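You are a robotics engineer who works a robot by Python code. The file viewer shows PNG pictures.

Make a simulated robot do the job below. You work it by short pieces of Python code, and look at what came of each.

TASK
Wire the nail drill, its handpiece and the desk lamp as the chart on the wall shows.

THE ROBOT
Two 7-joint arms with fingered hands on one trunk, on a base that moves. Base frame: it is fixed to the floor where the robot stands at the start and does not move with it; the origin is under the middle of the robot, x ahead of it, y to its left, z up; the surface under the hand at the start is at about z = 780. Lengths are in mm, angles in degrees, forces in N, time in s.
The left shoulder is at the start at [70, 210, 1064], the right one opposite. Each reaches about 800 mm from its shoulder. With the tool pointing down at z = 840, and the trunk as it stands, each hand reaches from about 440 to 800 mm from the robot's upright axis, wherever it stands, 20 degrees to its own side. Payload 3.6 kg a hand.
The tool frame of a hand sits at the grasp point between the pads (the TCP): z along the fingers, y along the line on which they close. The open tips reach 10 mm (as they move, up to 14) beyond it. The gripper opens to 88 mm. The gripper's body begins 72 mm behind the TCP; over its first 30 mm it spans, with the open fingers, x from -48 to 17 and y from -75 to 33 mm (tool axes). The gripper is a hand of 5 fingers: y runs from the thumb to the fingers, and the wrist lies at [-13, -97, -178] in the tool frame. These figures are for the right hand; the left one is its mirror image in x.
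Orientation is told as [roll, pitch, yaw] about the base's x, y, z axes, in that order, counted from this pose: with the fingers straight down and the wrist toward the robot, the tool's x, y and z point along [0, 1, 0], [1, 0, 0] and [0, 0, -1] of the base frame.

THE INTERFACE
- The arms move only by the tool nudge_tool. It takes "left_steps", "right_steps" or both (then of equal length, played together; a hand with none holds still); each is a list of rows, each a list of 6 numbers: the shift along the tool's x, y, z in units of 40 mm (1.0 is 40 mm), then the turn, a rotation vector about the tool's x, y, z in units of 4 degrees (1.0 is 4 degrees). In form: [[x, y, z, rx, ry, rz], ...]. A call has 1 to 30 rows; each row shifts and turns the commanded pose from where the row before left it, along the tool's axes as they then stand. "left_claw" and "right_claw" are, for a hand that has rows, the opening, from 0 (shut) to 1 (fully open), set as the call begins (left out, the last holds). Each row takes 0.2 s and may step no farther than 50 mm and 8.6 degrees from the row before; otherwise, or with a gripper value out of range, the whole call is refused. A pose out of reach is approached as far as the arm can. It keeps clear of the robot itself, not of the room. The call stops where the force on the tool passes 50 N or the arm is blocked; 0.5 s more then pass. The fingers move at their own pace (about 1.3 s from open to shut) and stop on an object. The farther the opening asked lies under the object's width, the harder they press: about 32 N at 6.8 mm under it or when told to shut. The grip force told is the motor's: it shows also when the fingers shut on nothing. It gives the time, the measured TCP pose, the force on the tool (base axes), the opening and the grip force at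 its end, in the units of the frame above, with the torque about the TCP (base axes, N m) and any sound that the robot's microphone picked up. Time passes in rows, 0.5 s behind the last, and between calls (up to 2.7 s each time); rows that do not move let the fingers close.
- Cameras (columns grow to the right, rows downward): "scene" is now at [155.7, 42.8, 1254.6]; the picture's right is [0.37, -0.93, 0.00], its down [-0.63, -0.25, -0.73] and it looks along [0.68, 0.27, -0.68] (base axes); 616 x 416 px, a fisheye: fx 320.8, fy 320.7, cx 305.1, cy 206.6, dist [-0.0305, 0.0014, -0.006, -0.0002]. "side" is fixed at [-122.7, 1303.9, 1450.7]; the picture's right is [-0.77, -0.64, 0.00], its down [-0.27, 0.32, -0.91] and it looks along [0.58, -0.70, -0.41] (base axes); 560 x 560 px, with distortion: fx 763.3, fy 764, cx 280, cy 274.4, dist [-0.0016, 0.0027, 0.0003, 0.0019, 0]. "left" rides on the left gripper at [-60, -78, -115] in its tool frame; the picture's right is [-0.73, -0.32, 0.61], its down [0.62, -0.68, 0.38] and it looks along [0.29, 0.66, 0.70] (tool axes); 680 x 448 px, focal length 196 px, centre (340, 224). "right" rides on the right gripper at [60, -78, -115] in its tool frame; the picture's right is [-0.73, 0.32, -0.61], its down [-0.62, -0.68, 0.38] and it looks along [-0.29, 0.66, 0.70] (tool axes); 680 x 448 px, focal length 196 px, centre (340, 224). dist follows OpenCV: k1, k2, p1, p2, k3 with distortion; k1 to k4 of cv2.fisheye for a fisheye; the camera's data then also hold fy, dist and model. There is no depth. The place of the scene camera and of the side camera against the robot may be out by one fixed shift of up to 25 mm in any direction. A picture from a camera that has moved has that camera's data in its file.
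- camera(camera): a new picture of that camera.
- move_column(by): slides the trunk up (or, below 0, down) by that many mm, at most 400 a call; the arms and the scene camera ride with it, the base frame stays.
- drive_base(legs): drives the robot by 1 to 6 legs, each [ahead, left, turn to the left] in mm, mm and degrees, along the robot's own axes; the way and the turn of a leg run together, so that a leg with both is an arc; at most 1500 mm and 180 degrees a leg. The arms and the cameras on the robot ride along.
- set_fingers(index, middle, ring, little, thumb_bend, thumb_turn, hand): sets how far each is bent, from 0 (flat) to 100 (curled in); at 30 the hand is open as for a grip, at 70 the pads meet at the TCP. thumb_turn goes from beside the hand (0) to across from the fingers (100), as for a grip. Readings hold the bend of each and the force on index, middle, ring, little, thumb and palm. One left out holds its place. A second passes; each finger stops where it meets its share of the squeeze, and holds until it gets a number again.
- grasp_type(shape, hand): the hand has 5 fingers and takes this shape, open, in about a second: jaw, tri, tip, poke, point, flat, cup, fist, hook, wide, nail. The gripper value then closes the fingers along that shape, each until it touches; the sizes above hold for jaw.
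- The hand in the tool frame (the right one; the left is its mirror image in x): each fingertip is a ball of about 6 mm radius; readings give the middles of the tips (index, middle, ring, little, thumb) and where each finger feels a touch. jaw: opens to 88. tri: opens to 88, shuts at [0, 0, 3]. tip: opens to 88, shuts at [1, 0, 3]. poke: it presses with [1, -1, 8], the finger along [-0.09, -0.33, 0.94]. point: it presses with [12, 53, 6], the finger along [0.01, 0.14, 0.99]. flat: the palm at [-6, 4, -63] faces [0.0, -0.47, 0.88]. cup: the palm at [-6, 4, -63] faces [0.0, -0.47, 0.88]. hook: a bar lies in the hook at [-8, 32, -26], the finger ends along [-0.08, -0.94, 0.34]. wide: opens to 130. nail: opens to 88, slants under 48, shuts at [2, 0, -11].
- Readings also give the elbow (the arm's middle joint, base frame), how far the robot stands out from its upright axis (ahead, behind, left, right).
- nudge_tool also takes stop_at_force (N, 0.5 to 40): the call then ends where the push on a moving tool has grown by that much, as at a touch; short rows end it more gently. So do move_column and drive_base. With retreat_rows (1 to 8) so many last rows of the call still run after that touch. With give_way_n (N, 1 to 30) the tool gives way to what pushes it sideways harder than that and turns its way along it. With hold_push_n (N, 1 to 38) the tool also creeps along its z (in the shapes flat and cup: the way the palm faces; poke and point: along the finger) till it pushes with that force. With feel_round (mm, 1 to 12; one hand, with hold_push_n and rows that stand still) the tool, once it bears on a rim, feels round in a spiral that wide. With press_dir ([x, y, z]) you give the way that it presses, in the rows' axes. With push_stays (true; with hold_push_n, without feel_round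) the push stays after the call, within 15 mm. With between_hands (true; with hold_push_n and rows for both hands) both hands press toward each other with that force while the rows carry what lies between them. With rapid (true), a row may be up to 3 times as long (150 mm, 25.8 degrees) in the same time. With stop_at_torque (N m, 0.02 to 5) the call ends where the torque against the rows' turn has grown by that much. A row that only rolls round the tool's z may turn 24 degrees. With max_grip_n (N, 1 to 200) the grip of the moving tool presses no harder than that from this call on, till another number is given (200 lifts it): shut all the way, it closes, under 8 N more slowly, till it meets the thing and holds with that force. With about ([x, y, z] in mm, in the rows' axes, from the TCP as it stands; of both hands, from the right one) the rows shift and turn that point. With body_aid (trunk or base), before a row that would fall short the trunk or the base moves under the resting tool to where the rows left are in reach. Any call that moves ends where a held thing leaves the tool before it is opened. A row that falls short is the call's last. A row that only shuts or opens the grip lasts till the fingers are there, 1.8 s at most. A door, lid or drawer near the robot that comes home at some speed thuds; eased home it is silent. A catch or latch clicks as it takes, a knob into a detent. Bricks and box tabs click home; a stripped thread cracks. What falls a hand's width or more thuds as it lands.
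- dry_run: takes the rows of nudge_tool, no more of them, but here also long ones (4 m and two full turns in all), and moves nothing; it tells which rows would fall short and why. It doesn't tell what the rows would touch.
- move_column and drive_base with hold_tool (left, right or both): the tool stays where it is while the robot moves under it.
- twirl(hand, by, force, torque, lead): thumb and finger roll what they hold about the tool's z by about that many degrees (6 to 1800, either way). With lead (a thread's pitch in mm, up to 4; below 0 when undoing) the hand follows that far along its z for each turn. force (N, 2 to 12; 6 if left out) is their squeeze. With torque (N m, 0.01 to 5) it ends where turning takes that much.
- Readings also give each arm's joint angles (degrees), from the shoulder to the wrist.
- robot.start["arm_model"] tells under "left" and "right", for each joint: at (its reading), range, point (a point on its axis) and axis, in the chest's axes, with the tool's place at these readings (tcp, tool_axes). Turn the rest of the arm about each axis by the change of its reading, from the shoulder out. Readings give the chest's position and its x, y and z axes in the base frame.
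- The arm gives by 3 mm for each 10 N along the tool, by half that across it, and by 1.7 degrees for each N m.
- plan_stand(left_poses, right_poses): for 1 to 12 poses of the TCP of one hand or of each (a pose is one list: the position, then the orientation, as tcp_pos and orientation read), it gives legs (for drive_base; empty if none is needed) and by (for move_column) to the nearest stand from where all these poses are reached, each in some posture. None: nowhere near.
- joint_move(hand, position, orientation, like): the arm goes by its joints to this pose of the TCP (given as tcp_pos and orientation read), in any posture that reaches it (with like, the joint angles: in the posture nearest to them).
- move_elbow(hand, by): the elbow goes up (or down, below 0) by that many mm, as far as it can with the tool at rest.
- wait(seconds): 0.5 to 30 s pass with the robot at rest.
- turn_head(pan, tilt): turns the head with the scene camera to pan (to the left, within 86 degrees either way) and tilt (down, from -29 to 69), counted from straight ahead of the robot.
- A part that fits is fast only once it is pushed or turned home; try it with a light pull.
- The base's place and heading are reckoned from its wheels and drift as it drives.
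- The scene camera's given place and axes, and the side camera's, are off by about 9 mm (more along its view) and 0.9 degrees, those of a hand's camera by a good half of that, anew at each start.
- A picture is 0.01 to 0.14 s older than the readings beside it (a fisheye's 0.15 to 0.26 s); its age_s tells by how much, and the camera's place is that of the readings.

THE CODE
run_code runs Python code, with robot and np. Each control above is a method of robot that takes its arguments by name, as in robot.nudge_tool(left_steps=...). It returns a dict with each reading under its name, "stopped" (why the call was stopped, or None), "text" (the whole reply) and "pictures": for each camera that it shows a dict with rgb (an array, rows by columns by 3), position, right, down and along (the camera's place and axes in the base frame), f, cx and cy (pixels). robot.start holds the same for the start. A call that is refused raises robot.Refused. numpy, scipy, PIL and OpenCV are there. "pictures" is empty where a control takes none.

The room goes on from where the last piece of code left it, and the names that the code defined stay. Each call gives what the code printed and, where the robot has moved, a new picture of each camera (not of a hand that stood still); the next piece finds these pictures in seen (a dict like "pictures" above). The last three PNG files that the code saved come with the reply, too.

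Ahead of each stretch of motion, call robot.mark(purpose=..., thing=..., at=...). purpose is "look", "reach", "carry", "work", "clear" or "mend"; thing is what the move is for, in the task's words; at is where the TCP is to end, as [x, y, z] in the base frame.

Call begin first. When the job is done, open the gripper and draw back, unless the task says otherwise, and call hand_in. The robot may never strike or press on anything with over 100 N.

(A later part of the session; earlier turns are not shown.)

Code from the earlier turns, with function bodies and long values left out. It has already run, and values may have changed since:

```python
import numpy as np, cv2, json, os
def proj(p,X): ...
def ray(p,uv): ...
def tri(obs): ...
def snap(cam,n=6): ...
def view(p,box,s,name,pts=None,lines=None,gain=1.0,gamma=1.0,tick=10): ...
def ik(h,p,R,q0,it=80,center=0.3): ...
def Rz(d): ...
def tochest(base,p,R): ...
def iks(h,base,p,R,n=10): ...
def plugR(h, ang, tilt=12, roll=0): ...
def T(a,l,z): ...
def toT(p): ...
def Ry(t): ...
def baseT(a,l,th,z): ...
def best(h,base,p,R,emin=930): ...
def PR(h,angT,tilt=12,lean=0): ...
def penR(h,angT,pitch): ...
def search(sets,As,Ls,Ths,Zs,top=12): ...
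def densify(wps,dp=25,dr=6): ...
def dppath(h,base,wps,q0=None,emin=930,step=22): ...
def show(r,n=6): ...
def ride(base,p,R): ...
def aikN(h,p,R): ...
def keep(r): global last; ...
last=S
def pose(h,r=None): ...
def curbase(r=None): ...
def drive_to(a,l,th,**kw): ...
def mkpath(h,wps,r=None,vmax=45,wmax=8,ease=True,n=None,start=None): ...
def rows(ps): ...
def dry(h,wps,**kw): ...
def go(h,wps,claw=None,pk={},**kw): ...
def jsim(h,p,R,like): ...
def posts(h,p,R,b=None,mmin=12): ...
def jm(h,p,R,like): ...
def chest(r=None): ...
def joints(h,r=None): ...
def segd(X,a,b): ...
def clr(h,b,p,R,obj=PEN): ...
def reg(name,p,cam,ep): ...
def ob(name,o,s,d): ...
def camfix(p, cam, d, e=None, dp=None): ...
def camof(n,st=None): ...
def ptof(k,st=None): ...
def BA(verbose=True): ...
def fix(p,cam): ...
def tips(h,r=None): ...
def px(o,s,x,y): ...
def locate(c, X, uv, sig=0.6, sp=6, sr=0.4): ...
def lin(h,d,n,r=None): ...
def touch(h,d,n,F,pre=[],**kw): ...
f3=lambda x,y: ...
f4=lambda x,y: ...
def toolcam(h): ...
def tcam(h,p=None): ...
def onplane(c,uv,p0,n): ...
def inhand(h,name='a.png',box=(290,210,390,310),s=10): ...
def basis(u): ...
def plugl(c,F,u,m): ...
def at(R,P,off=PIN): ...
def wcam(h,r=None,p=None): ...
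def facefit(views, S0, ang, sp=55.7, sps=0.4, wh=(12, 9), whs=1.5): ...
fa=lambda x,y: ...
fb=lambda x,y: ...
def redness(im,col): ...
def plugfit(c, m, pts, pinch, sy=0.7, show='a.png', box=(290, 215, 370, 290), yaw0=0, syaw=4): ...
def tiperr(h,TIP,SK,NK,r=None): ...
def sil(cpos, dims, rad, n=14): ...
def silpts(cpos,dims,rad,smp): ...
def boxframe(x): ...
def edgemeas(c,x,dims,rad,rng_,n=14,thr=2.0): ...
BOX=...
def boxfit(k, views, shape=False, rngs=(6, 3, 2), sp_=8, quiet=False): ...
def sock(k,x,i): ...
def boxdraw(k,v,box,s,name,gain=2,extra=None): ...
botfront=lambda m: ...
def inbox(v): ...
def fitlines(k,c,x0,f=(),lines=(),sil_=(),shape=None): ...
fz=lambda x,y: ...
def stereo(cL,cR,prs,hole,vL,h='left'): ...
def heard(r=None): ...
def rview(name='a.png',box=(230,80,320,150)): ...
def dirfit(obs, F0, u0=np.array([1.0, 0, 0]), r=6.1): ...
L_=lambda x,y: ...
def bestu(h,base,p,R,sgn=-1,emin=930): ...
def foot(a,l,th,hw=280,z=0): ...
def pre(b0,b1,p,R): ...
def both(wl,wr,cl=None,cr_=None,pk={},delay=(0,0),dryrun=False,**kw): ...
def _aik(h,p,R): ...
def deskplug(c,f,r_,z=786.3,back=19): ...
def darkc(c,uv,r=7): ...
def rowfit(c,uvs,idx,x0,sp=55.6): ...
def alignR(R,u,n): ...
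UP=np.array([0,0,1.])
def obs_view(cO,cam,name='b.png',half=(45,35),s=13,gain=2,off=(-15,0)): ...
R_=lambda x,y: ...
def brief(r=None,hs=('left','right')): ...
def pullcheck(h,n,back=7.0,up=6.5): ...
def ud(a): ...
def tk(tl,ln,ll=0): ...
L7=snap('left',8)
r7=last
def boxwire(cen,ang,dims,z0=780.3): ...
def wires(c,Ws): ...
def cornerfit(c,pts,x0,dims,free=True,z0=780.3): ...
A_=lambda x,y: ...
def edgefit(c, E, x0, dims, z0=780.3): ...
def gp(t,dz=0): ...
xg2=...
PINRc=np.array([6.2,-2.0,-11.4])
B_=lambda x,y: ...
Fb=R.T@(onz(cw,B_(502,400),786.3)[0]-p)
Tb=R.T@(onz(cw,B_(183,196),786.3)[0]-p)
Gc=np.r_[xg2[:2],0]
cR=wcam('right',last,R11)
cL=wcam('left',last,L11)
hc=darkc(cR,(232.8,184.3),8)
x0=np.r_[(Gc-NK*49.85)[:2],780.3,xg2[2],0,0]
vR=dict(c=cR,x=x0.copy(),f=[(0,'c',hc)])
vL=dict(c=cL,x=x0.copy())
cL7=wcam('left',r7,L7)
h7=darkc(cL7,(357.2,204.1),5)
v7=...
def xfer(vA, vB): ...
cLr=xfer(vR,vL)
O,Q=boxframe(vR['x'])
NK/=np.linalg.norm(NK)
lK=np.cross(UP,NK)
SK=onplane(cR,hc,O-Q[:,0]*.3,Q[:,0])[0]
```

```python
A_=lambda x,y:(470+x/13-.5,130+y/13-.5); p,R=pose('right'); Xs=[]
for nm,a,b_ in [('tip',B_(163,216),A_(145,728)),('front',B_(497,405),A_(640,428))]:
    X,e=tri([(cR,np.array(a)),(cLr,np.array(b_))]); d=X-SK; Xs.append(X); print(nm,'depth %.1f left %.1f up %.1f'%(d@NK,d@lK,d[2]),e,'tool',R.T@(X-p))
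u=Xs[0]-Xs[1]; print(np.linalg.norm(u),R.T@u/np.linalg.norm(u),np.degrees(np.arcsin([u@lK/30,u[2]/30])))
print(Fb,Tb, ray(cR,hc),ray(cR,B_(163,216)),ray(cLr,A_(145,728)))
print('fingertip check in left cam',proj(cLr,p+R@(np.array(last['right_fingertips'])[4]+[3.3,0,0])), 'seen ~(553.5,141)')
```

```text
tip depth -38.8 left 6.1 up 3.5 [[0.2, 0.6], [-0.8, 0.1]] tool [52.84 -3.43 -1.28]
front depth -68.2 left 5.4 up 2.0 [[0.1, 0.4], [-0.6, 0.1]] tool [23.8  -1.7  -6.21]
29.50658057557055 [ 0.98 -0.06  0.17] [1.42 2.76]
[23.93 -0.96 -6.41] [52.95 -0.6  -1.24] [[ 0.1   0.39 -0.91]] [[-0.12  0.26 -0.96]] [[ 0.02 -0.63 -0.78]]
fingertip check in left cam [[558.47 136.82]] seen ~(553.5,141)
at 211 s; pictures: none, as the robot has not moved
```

```python
TIP=R.T@(Xs[0]-p); ut=R.T@u/np.linalg.norm(u); Ri=alignR(R,ut,NK); print(Ri.T@UP, Ri.T@NK)
robot.mark(purpose='carry',thing='blue plug to HANDPIECE MOTOR',at=at(Ri,SK,TIP)[0].round().tolist())
r=go('right',[at(Ri,SK-NK*18,TIP),at(Ri,SK-NK*7,TIP)],pk=dict(vmax=10)); tiperr('right',TIP,SK,NK); brief(r,('left',))
cR=wcam('right',last,snap('right',8)); cLr['rgb']=snap('left',6)['rgb']
view(cLr,(415,160,505,230),13,'a.png',gain=2,lines=[proj(cLr,[SK,SK-NK*100])]); view(cR,(240,190,350,280),10,'b.png',gain=2.4,lines=[proj(cR,[SK,SK-NK*60])])
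```

```text
[ 0.07 -0.74 -0.67] [ 0.98 -0.06  0.17]
t 212.6 stopped: None base [132.1, 123.1, 11.9] chest [131.9, 125.9, 1258.2]
right T [609.8  15.8 813.2] ori [5.9, 47.5, -49.3] F [-0.3, -0.5, 0.3] M [0.01, 0.0, 0.03] open 7.6 grip 5.7 
    q [51.2, 20.3, -83.0, 83.9, 60.3, -69.5, 128.1] ff [5.3, 0.1, 0.1, 0.0, 5.2, 0.0]
tip: depth -7.0 left 1.0 up 0.5
t 212.6 stopped: None base [132.1, 123.1, 11.9] chest [131.9, 125.9, 1258.2]
left T [739.   71.2 838.5] ori [-9.8, 0.1, -43.7] F [-3.9, 1.3, 3.1] M [0.06, 0.02, -0.04] open 88.1 grip 29.7 
    q [70.4, 31.5, -104.5, 67.1, 117.3, -31.2, -37.5] ff [20.5, 15.5, 1.2, 0.0, 39.8, 0.0]
at 213 s; pictures: scene, right, side, a.png, b.png
```

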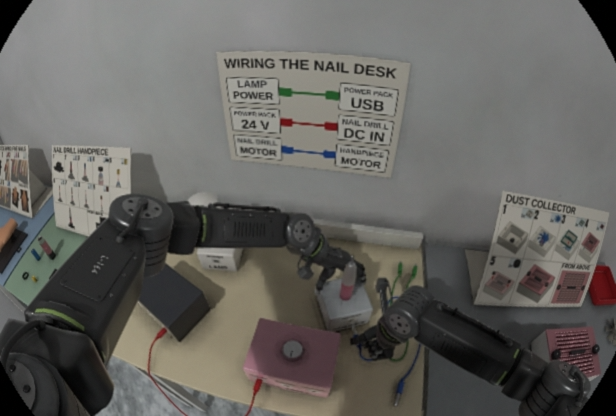

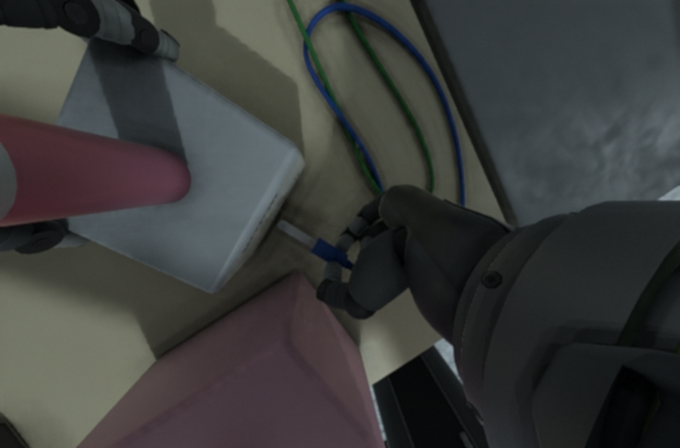

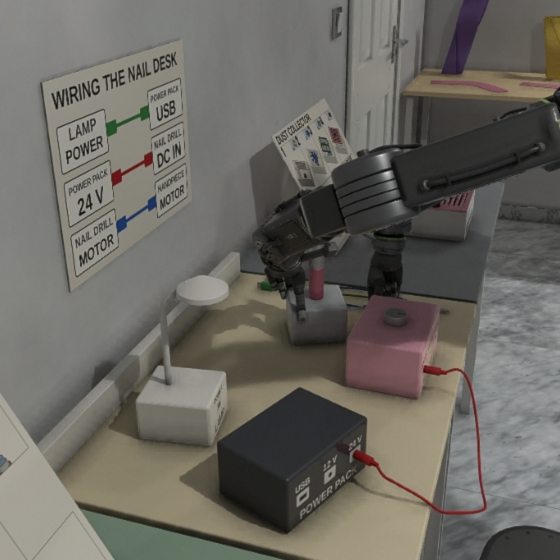

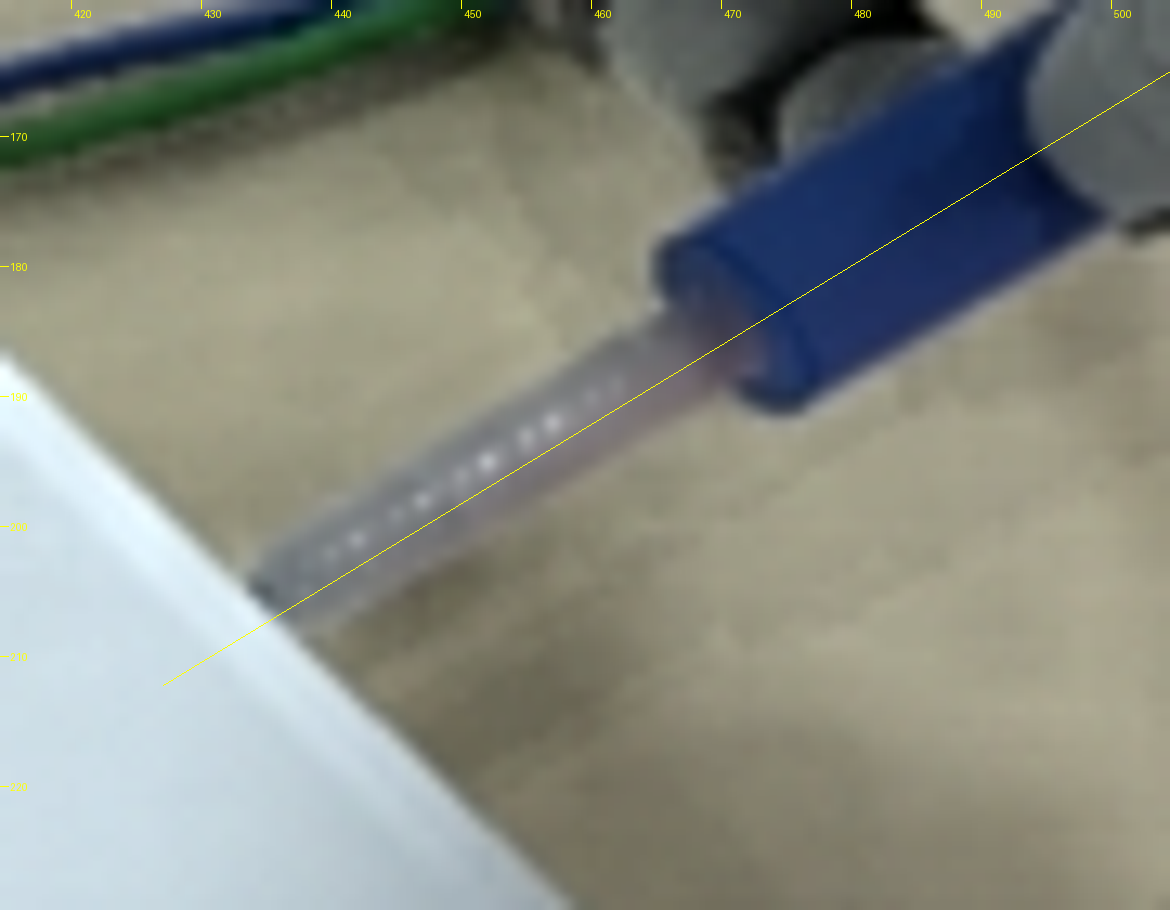

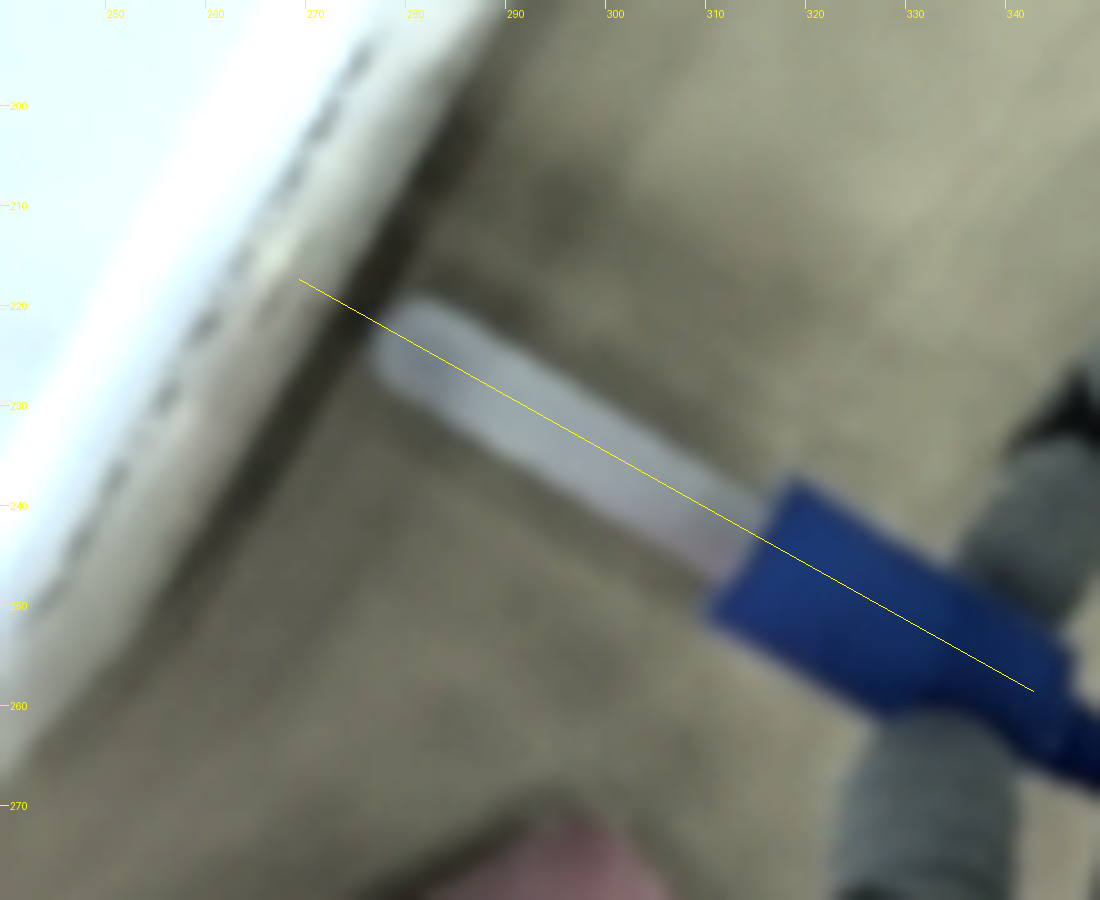

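```python
robot.mark(purpose='work',thing='blue plug into HANDPIECE MOTOR',at=at(Ri,SK+NK*29.5,TIP)[0].round().tolist())
r=touch('right',NK*18,9,3,pre=lin('right',NK*3-UP*1.4-lK*.3,2)+lin('right',NK*8,6)); tiperr('right',TIP,SK,NK); brief(r,('left',))
cR=wcam('right',last,snap('right',5)); cLr['rgb']=snap('left',4)['rgb']
view(cLr,(415,160,505,230),13,'a.png',gain=2,lines=[proj(cLr,[SK,SK-NK*100])]); view(cR,(260,200,380,300),9,'b.png',gain=2.4,lines=[proj(cR,[SK,SK-NK*60])])
```

```text
t 216.1 stopped: stopped in row 15 (right hand): the force on the tool changed by as much as was asked; the commanded pose now lies on the row's line, as far along as the tool got base [132.1, 123.1, 11.9] chest [133.0, 125.2, 1257.7]
right T [626.7  22.7 811.8] ori [6.1, 47.4, -49.2] F [-0.5, -0.2, 0.8] M [-0.01, 0.02, 0.01] open 8.4 grip 5.9 
    q [51.8, 17.0, -82.2, 78.5, 61.1, -69.3, 125.7] ff [5.4, 0.0, 0.0, 0.1, 6.2, 0.1]
tip: depth 11.2 left 0.4 up -0.8
t 216.1 stopped: stopped in row 15 (right hand): the force on the tool changed by as much as was asked; the commanded pose now lies on the row's line, as far along as the tool got base [132.1, 123.1, 11.9] chest [133.0, 125.2, 1257.7]
left T [739.9  71.9 839.1] ori [-9.8, 0.1, -43.8] F [-1.7, 0.4, -0.1] M [0.02, 0.07, -0.07] open 88.1 grip 30.2 
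    q [70.5, 31.6, -104.5, 67.3, 117.3, -31.2, -37.4] ff [21.3, 16.3, 1.5, 0.0, 38.9, 0.0]
at 216 s; pictures: scene, right, side, a.png, b.png
```

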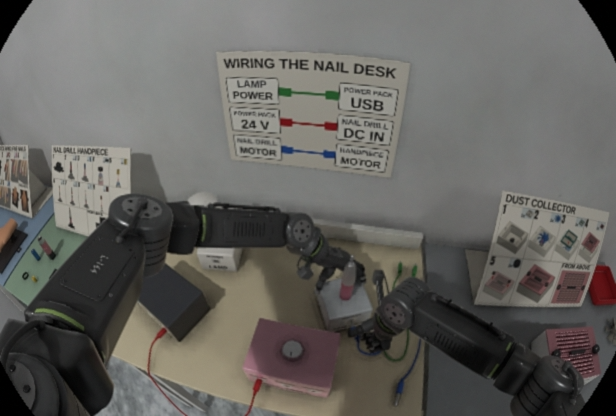

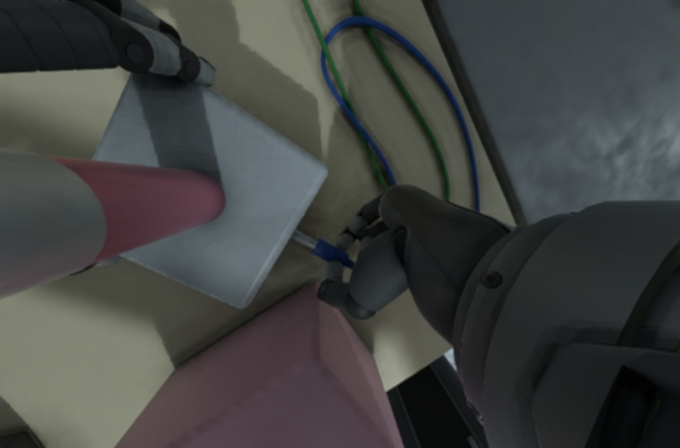

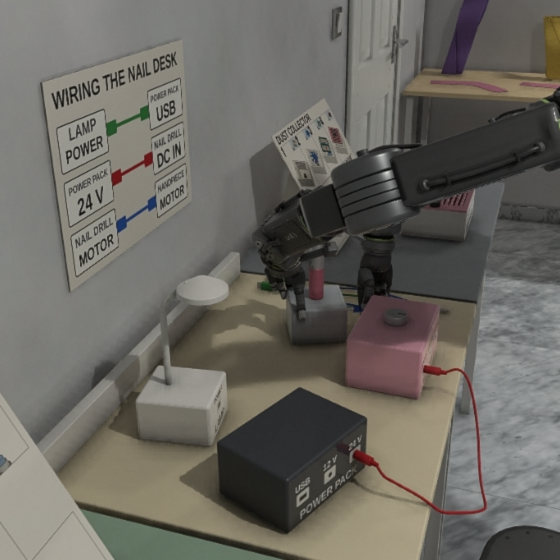

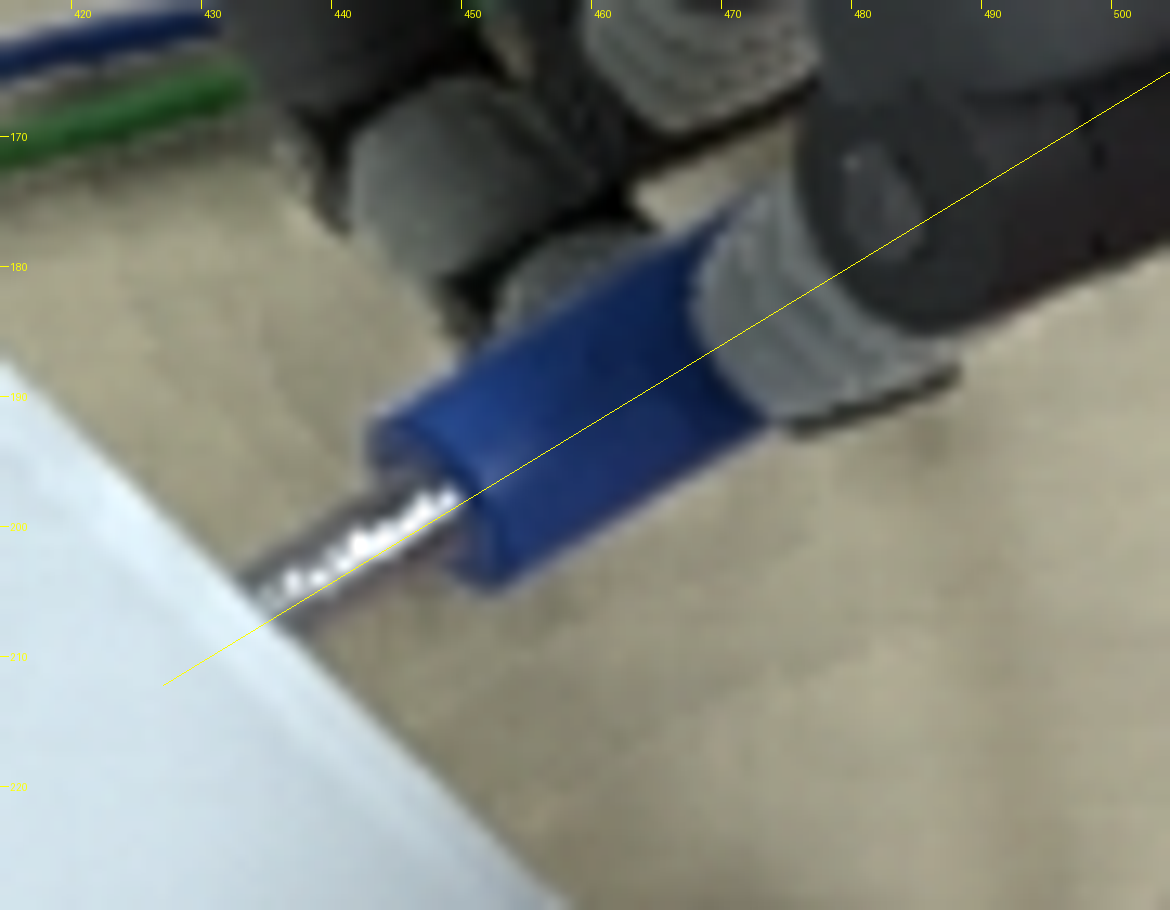

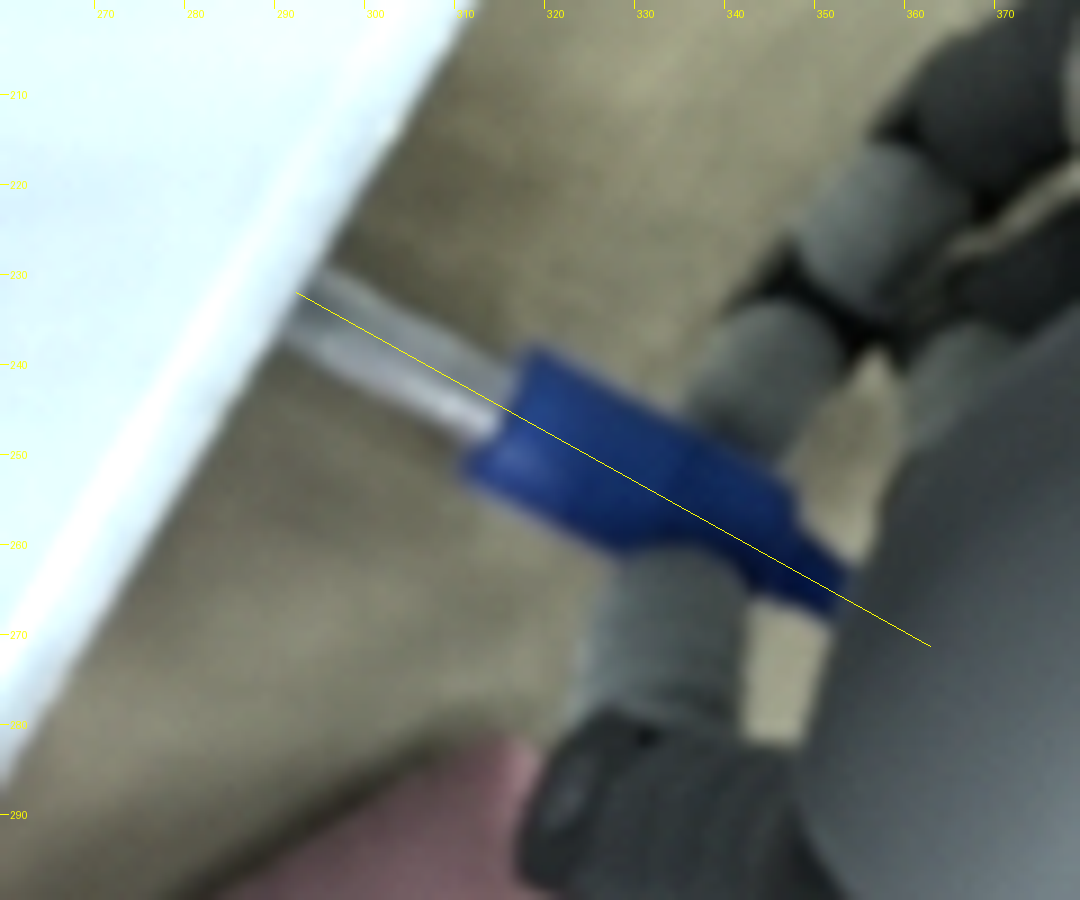

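```python
r=touch('right',NK*12,8,5); tiperr('right',TIP,SK,NK); brief(r,('left',)); print(r.get('right_touch'))
cR=wcam('right',last,snap('right',5)); cLr['rgb']=snap('left',4)['rgb']
view(cLr,(415,160,505,230),13,'a.png',gain=2,lines=[proj(cLr,[SK,SK-NK*100])]); view(cR,(260,200,380,300),9,'b.png',gain=2.4,lines=[proj(cR,[SK,SK-NK*60])])
```

```text
t 217.6 stopped: stopped in row 5 (right hand): the force on the tool changed by as much as was asked; the commanded pose now lies on the row's line, as far along as the tool got base [132.2, 123.1, 11.9] chest [133.4, 125.5, 1257.8]
right T [629.9  24.2 811.4] ori [6.1, 47.5, -49.2] F [0.7, 1.5, 0.8] M [-0.01, 0.0, 0.03] open 6.1 grip 6.5 
    q [51.9, 16.6, -82.0, 77.7, 61.2, -69.4, 125.2] ff [4.2, 0.0, 0.1, 0.1, 5.3, 0.1]
tip: depth 14.8 left 0.5 up -1.2
t 217.6 stopped: stopped in row 5 (right hand): the force on the tool changed by as much as was asked; the commanded pose now lies on the row's line, as far along as the tool got base [132.2, 123.1, 11.9] chest [133.4, 125.5, 1257.8]
left T [740.   71.9 839. ] ori [-9.7, 0.2, -43.5] F [-0.9, -1.8, 0.1] M [0.09, 0.09, 0.07] open 88.1 grip 30.4 
    q [70.6, 31.6, -104.6, 67.5, 117.2, -31.1, -37.1] ff [21.8, 16.4, 0.8, 0.1, 38.6, 0.1]
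[[2.7, 3.8, -10.6], None, None, None, [4.3, -7.7, -11.3]]
at 218 s; pictures: scene, side, a.png, b.png
```

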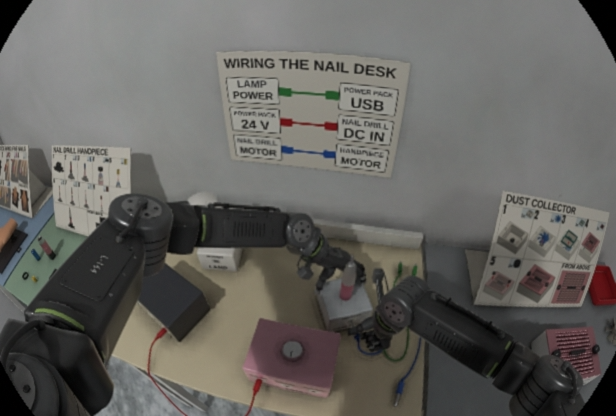

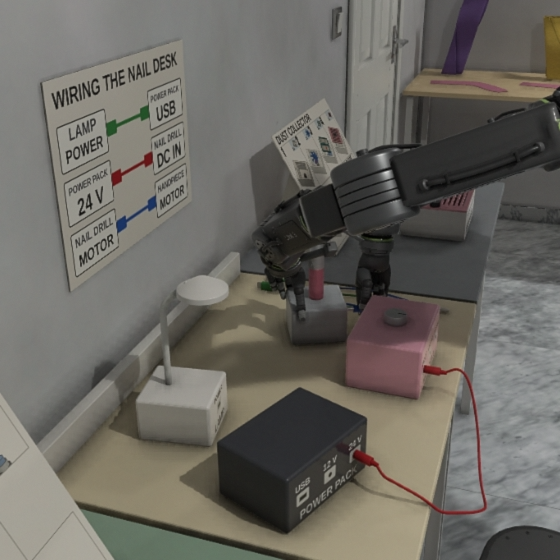

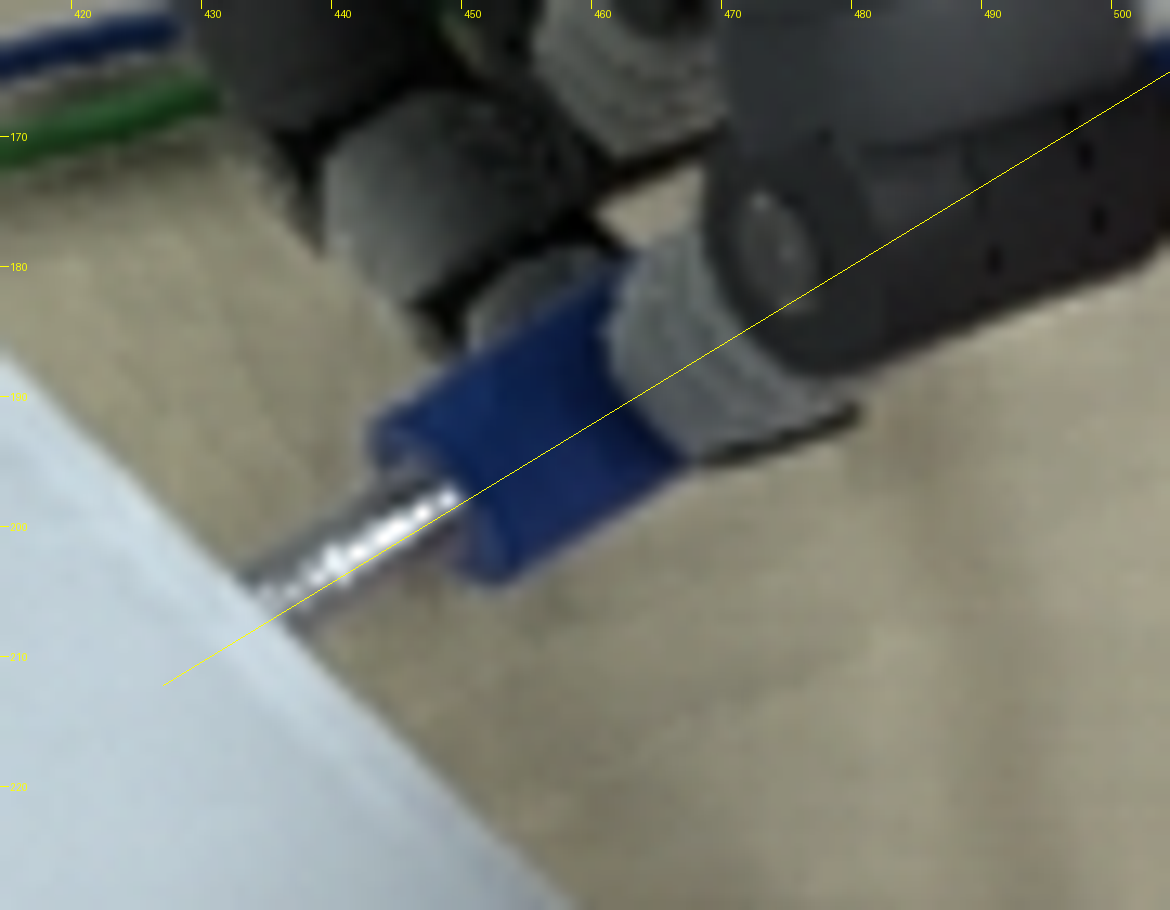

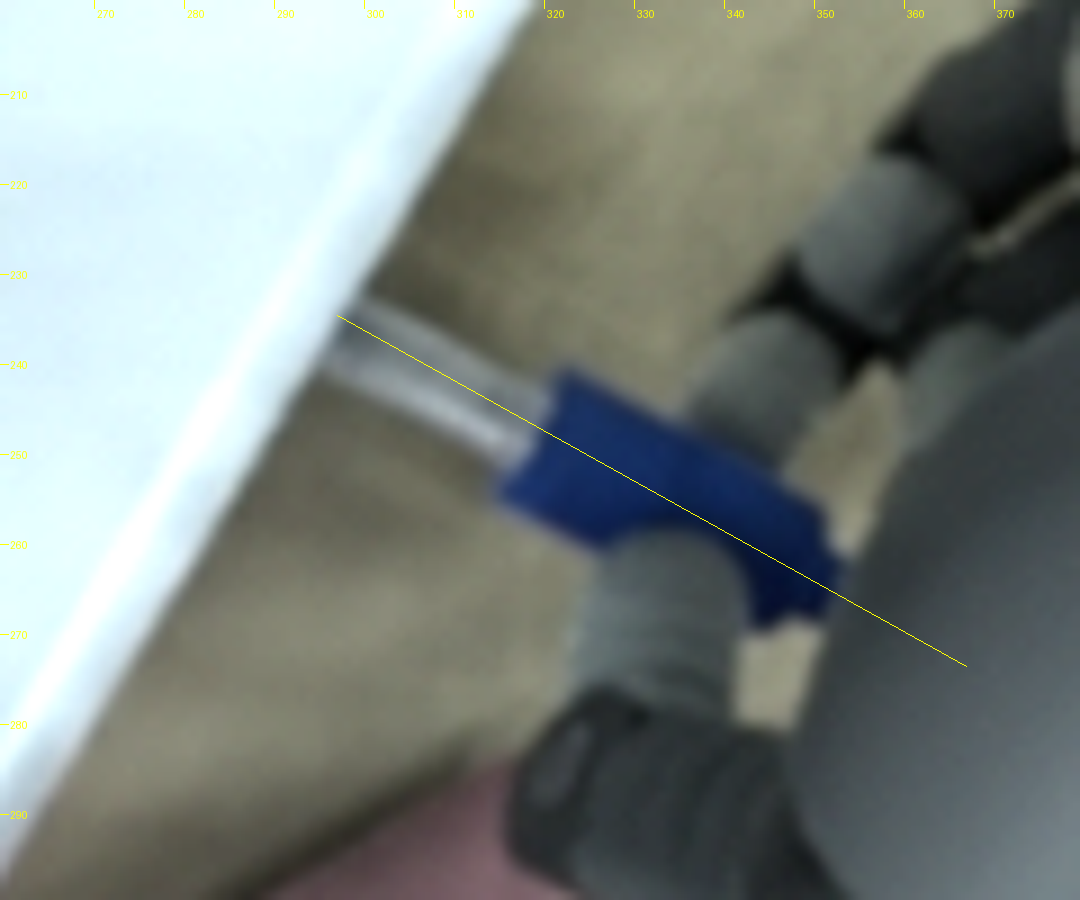

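```python
p,R=pose('right'); zp=R[:,2]-NK*(NK@R[:,2]); zp/=np.linalg.norm(zp)
CGr=R.T@(SK-p+NK*((p+R@PINRc-SK)@NK))-R.T@zp*6.8; print(CGr); tiperr('right',CGr,SK,NK)
d=-NK*18+zp*6.8; d1=-NK*10
r=keep(robot.nudge_tool(right_steps=[[0]*6]+lin('right',d1,2)+lin('right',d-d1,2),right_claw=0.23)); brief(r,('right',)); tiperr('right',CGr,SK,NK)
def look2():
    global cR
    cR=wcam('right',last,snap('right',5)); cLr['rgb']=snap('left',4)['rgb']
    view(cLr,(415,150,515,230),11,'a.png',gain=2,lines=[proj(cLr,[SK,SK-NK*100])]); view(cR,(270,200,380,300),9,'b.png',gain=2.4,lines=[proj(cR,[SK,SK-NK*60])]); print(last.get('right_touch'))
look2()
```

```text
[  7.26  -1.22 -17.26]
tip: depth -32.9 left -5.0 up 4.6
t 220.0 stopped: None base [132.1, 123.1, 11.9] chest [133.2, 125.3, 1257.8]
right T [611.   21.1 806.6] ori [6.1, 47.5, -49.3] F [-0.2, -0.2, 0.3] M [-0.04, 0.0, 0.02] open 20.2 grip 0.1 
    q [50.3, 19.0, -82.5, 82.2, 59.3, -69.3, 127.7] ff [0.0, 0.1, 0.0, 0.0, 0.0, 0.1]
tip: depth -51.5 left -0.1 up -0.2
None
at 220 s; pictures: scene, right, side, a.png, b.png
```

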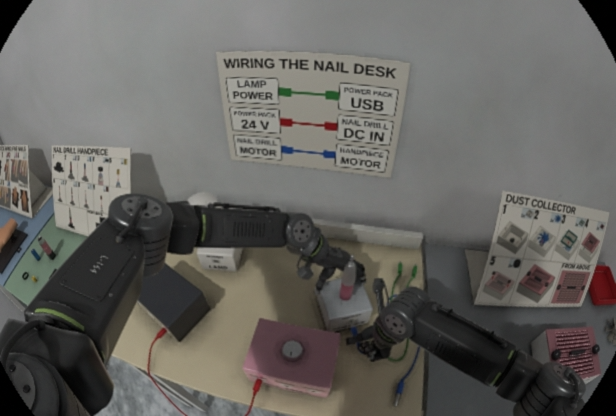

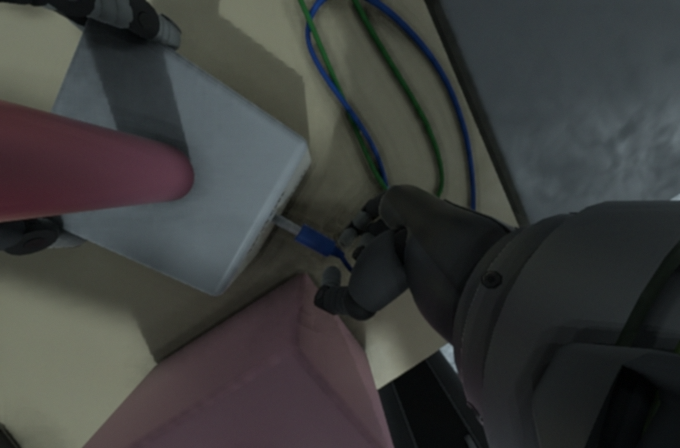

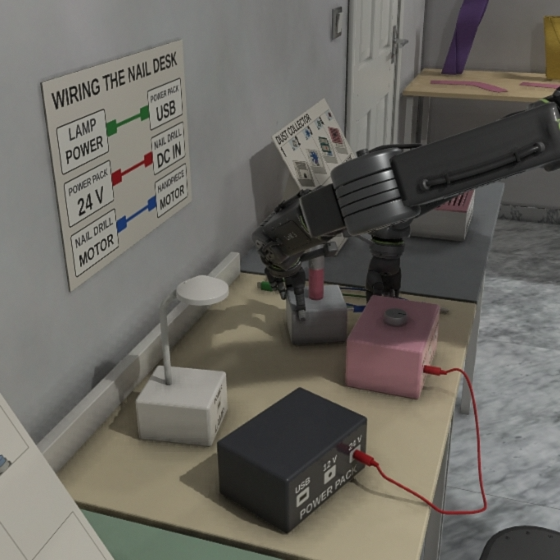

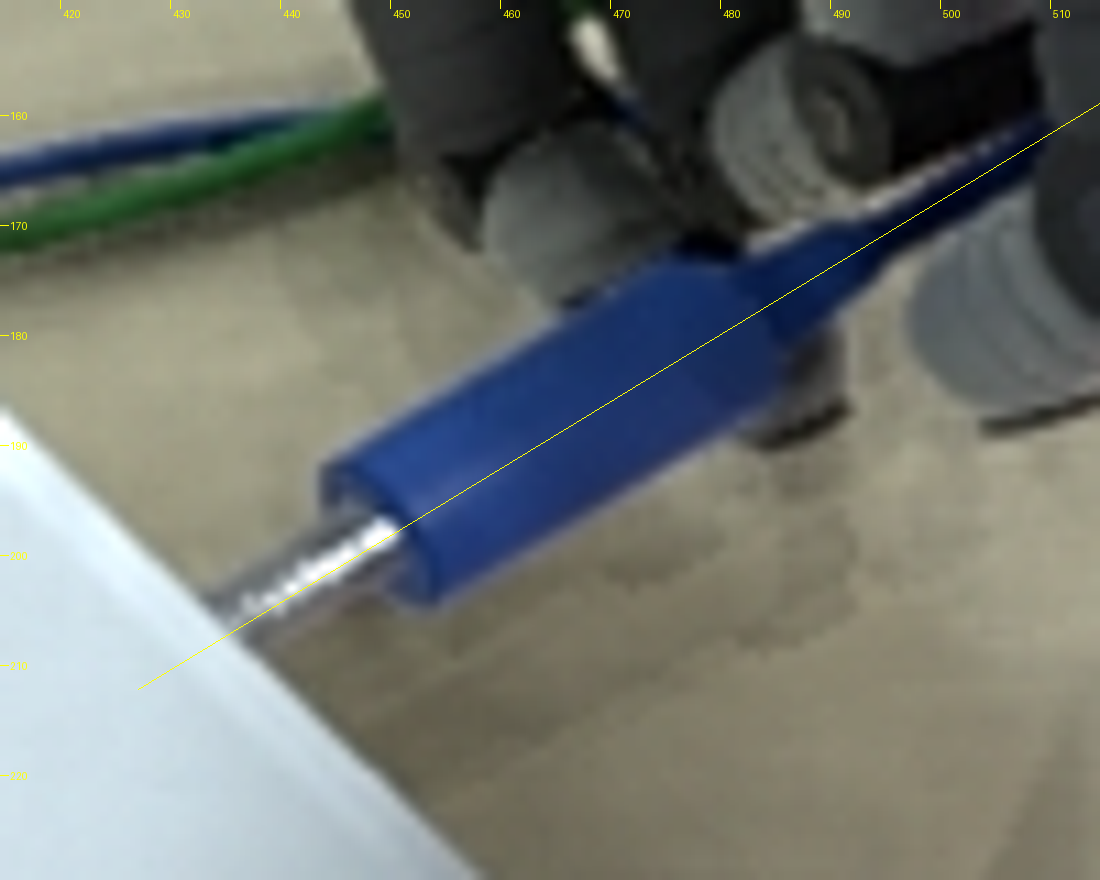

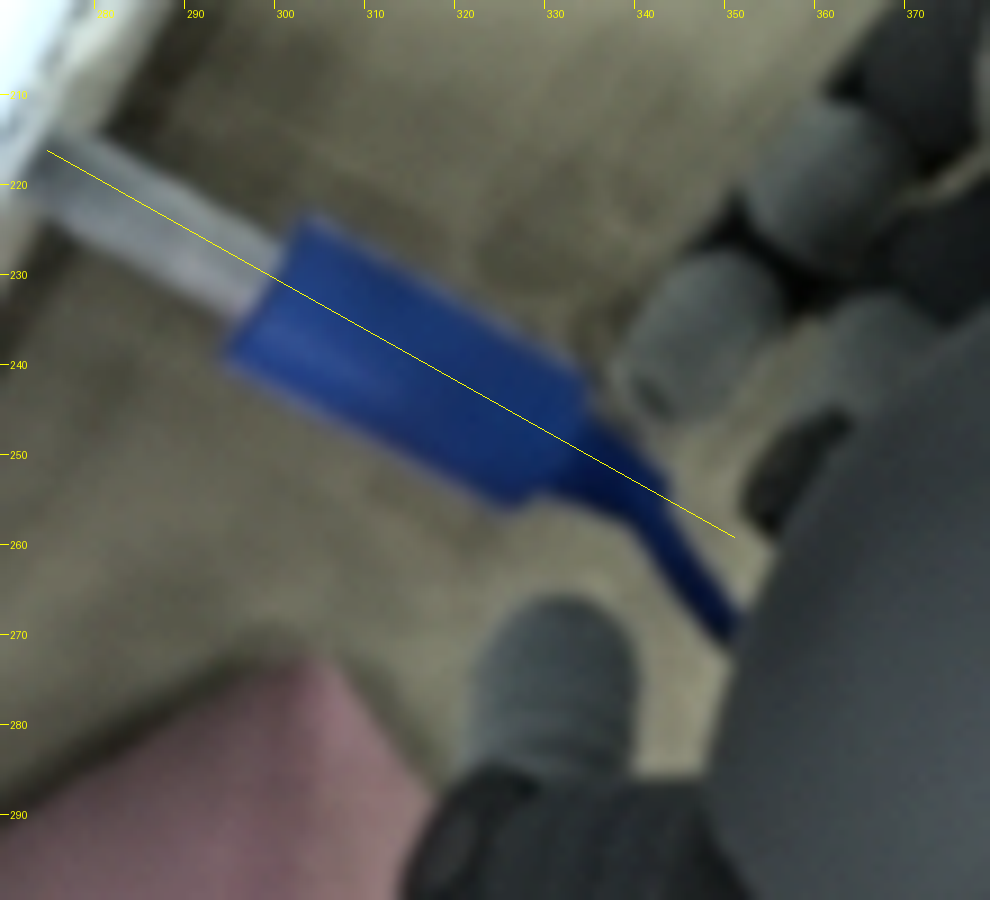

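```python
r=keep(robot.nudge_tool(right_steps=[[0]*6]*2,right_claw=0.0,max_grip_n=4.5)); brief(r,('right',))
r=touch('right',NK*12,7,14,pre=lin('right',NK*12,4)); tiperr('right',CGr,SK,NK); brief(r,('left',)); look2()
```

```text
t 221.8 stopped: None base [132.1, 123.1, 11.9] chest [133.2, 125.2, 1257.7]
right T [611.   20.9 806.8] ori [6.0, 47.5, -49.2] F [0.1, -0.3, -0.8] M [0.0, -0.01, 0.0] open 0.0 grip 5.0 
    q [50.3, 19.0, -82.5, 82.2, 59.3, -69.3, 127.7] ff [0.0, 0.0, 0.1, 0.1, 0.1, 0.1]
t 224.7 stopped: None base [132.1, 123.1, 11.9] chest [132.8, 125.0, 1257.7]
right T [632.3  30.3 805.7] ori [6.0, 47.5, -49.2] F [-2.6, -1.9, -0.2] M [0.03, -0.03, -0.01] open 0.0 grip 4.7 
    q [51.3, 14.9, -81.6, 75.5, 60.6, -69.1, 124.7] ff [0.1, 4.7, 0.0, 0.0, 7.6, 0.0]
tip: depth -28.3 left -0.4 up -1.1
t 224.7 stopped: None base [132.1, 123.1, 11.9] chest [132.8, 125.0, 1257.7]
left T [740.   71.8 839.2] ori [-9.7, 0.2, -43.7] F [-1.0, 0.5, 0.0] M [0.06, 0.06, 0.02] open 88.1 grip 29.8 
    q [70.5, 31.6, -104.5, 67.3, 117.3, -31.2, -37.3] ff [22.3, 16.1, 1.8, 0.1, 39.3, 0.0]
[None, [-5.3, -1.2, -26.8], None, None, [1.5, -3.2, -11.1]]
at 225 s; pictures: scene, right, side, a.png, b.png
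```

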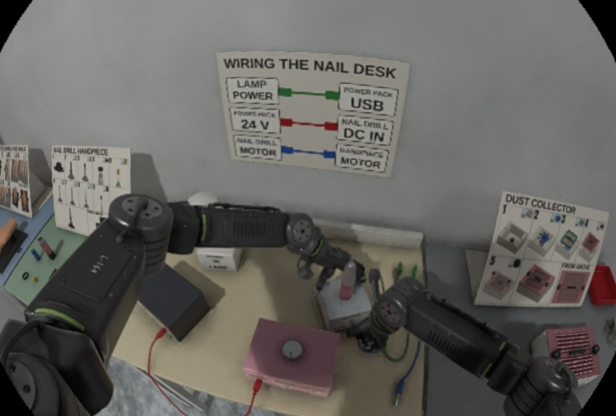

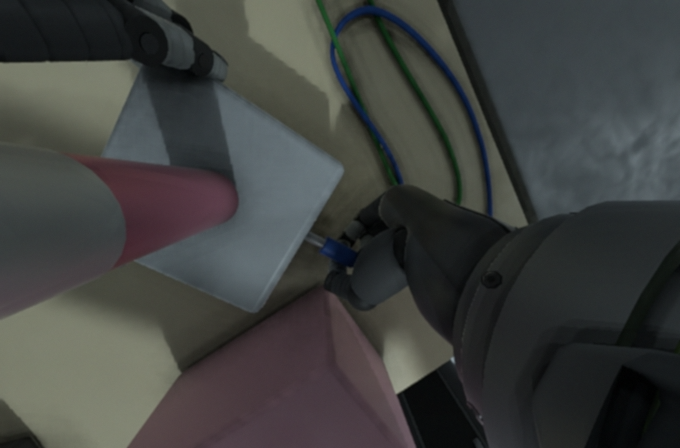

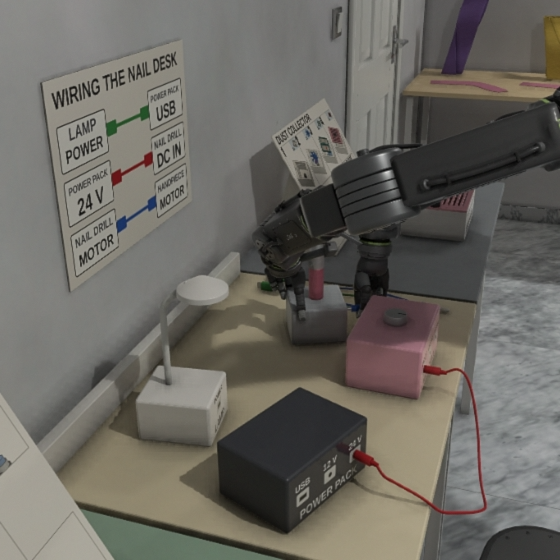

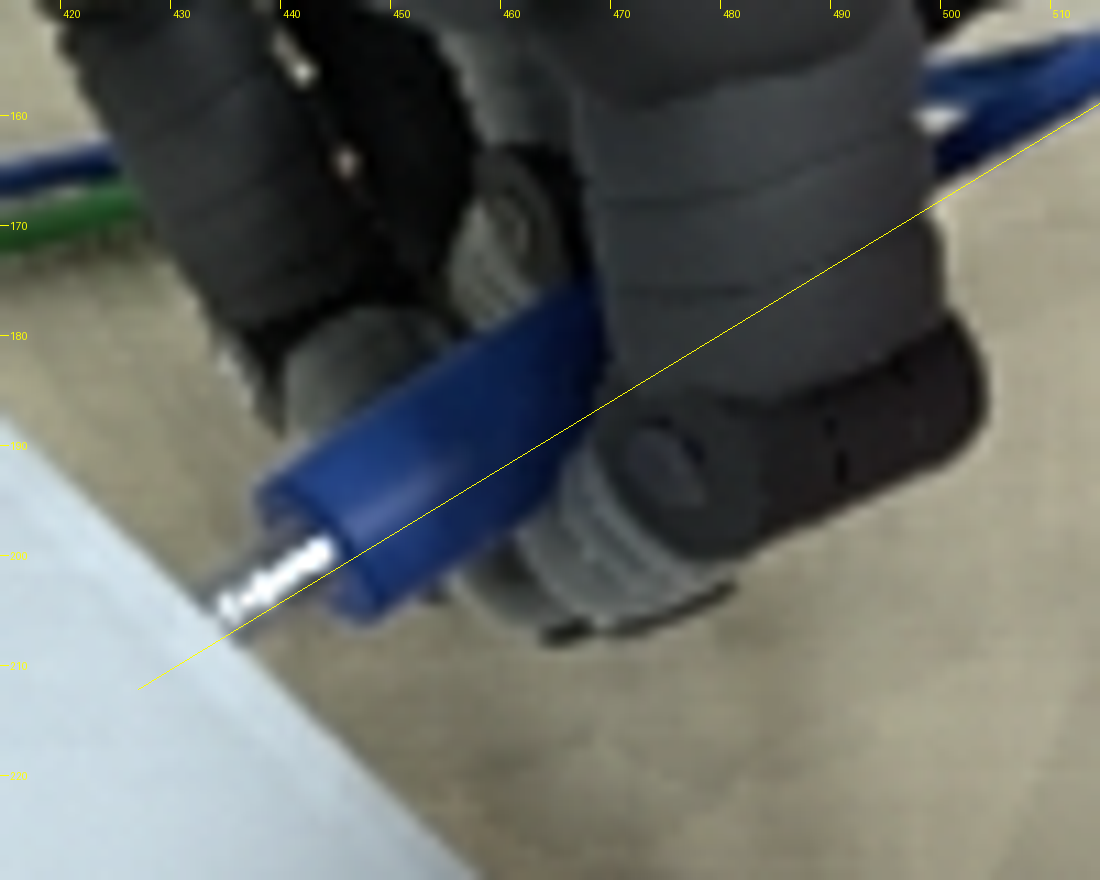

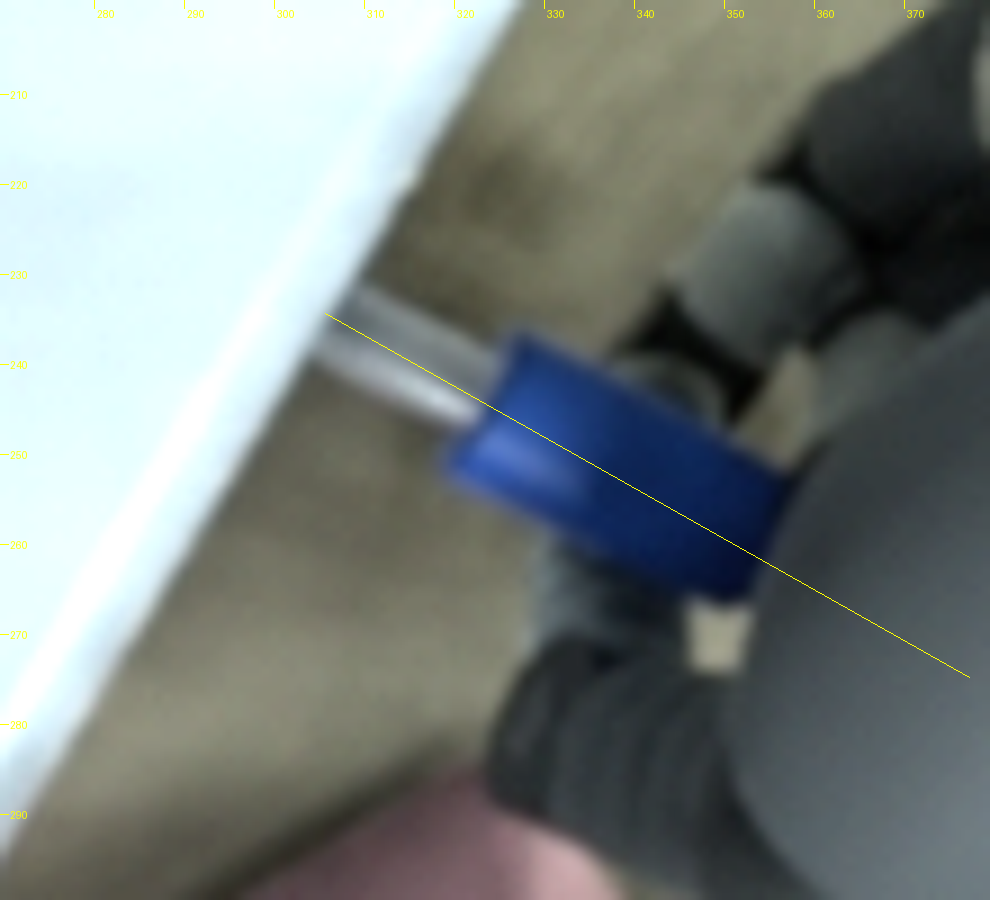

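```python
print(last['right_fingertips'],last['right_bend'])
r=touch('right',NK*7,5,12,pre=lin('right',NK*1+zp*1.6,1)); tiperr('right',CGr,SK,NK); brief(r,('left',)); look2(); print(last['right_fingertips'],last['right_bend'])
```

```text
[[3.5, 3.6, -9.2], [-6.9, -2.7, -46.9], [-21.6, -5.1, -52.5], [-30.3, -5.2, -56.4], [0.9, -5.7, -10.4]] [76.0, 99.0, 100.0, 100.0, 57.0, 100.0]
t 226.4 stopped: None base [132.1, 123.1, 11.9] chest [132.1, 123.5, 1258.7]
right T [638.8  33.9 805.6] ori [6.1, 47.6, -49.4] F [-6.7, -6.8, 0.8] M [0.1, -0.1, -0.13] open 0.0 grip 4.2 
    q [51.5, 13.6, -81.3, 73.4, 60.8, -69.0, 123.9] ff [0.0, 9.0, 0.0, 0.0, 7.2, 0.0]
tip: depth -20.9 left 0.2 up -1.2
t 226.4 stopped: None base [132.1, 123.1, 11.9] chest [132.1, 123.5, 1258.7]
left T [739.4  71.4 840.5] ori [-9.8, 0.2, -43.5] F [3.7, 3.8, 0.0] M [0.07, 0.11, 0.14] open 88.1 grip 29.8 
    q [70.5, 31.5, -104.5, 67.1, 117.3, -31.2, -37.3] ff [22.6, 16.7, 3.0, 0.1, 39.3, 0.0]
[None, [-3.7, -0.8, -27.6], None, None, [1.3, -2.6, -12.5]]
[[4.2, 3.1, -9.7], [-7.2, -2.3, -45.9], [-21.1, -5.5, -48.9], [-30.0, -7.9, -55.4], [0.9, -5.7, -10.4]] [76.0, 98.0, 97.0, 99.0, 57.0, 100.0]
at 226 s; pictures: scene, right, side, a.png, b.png
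```

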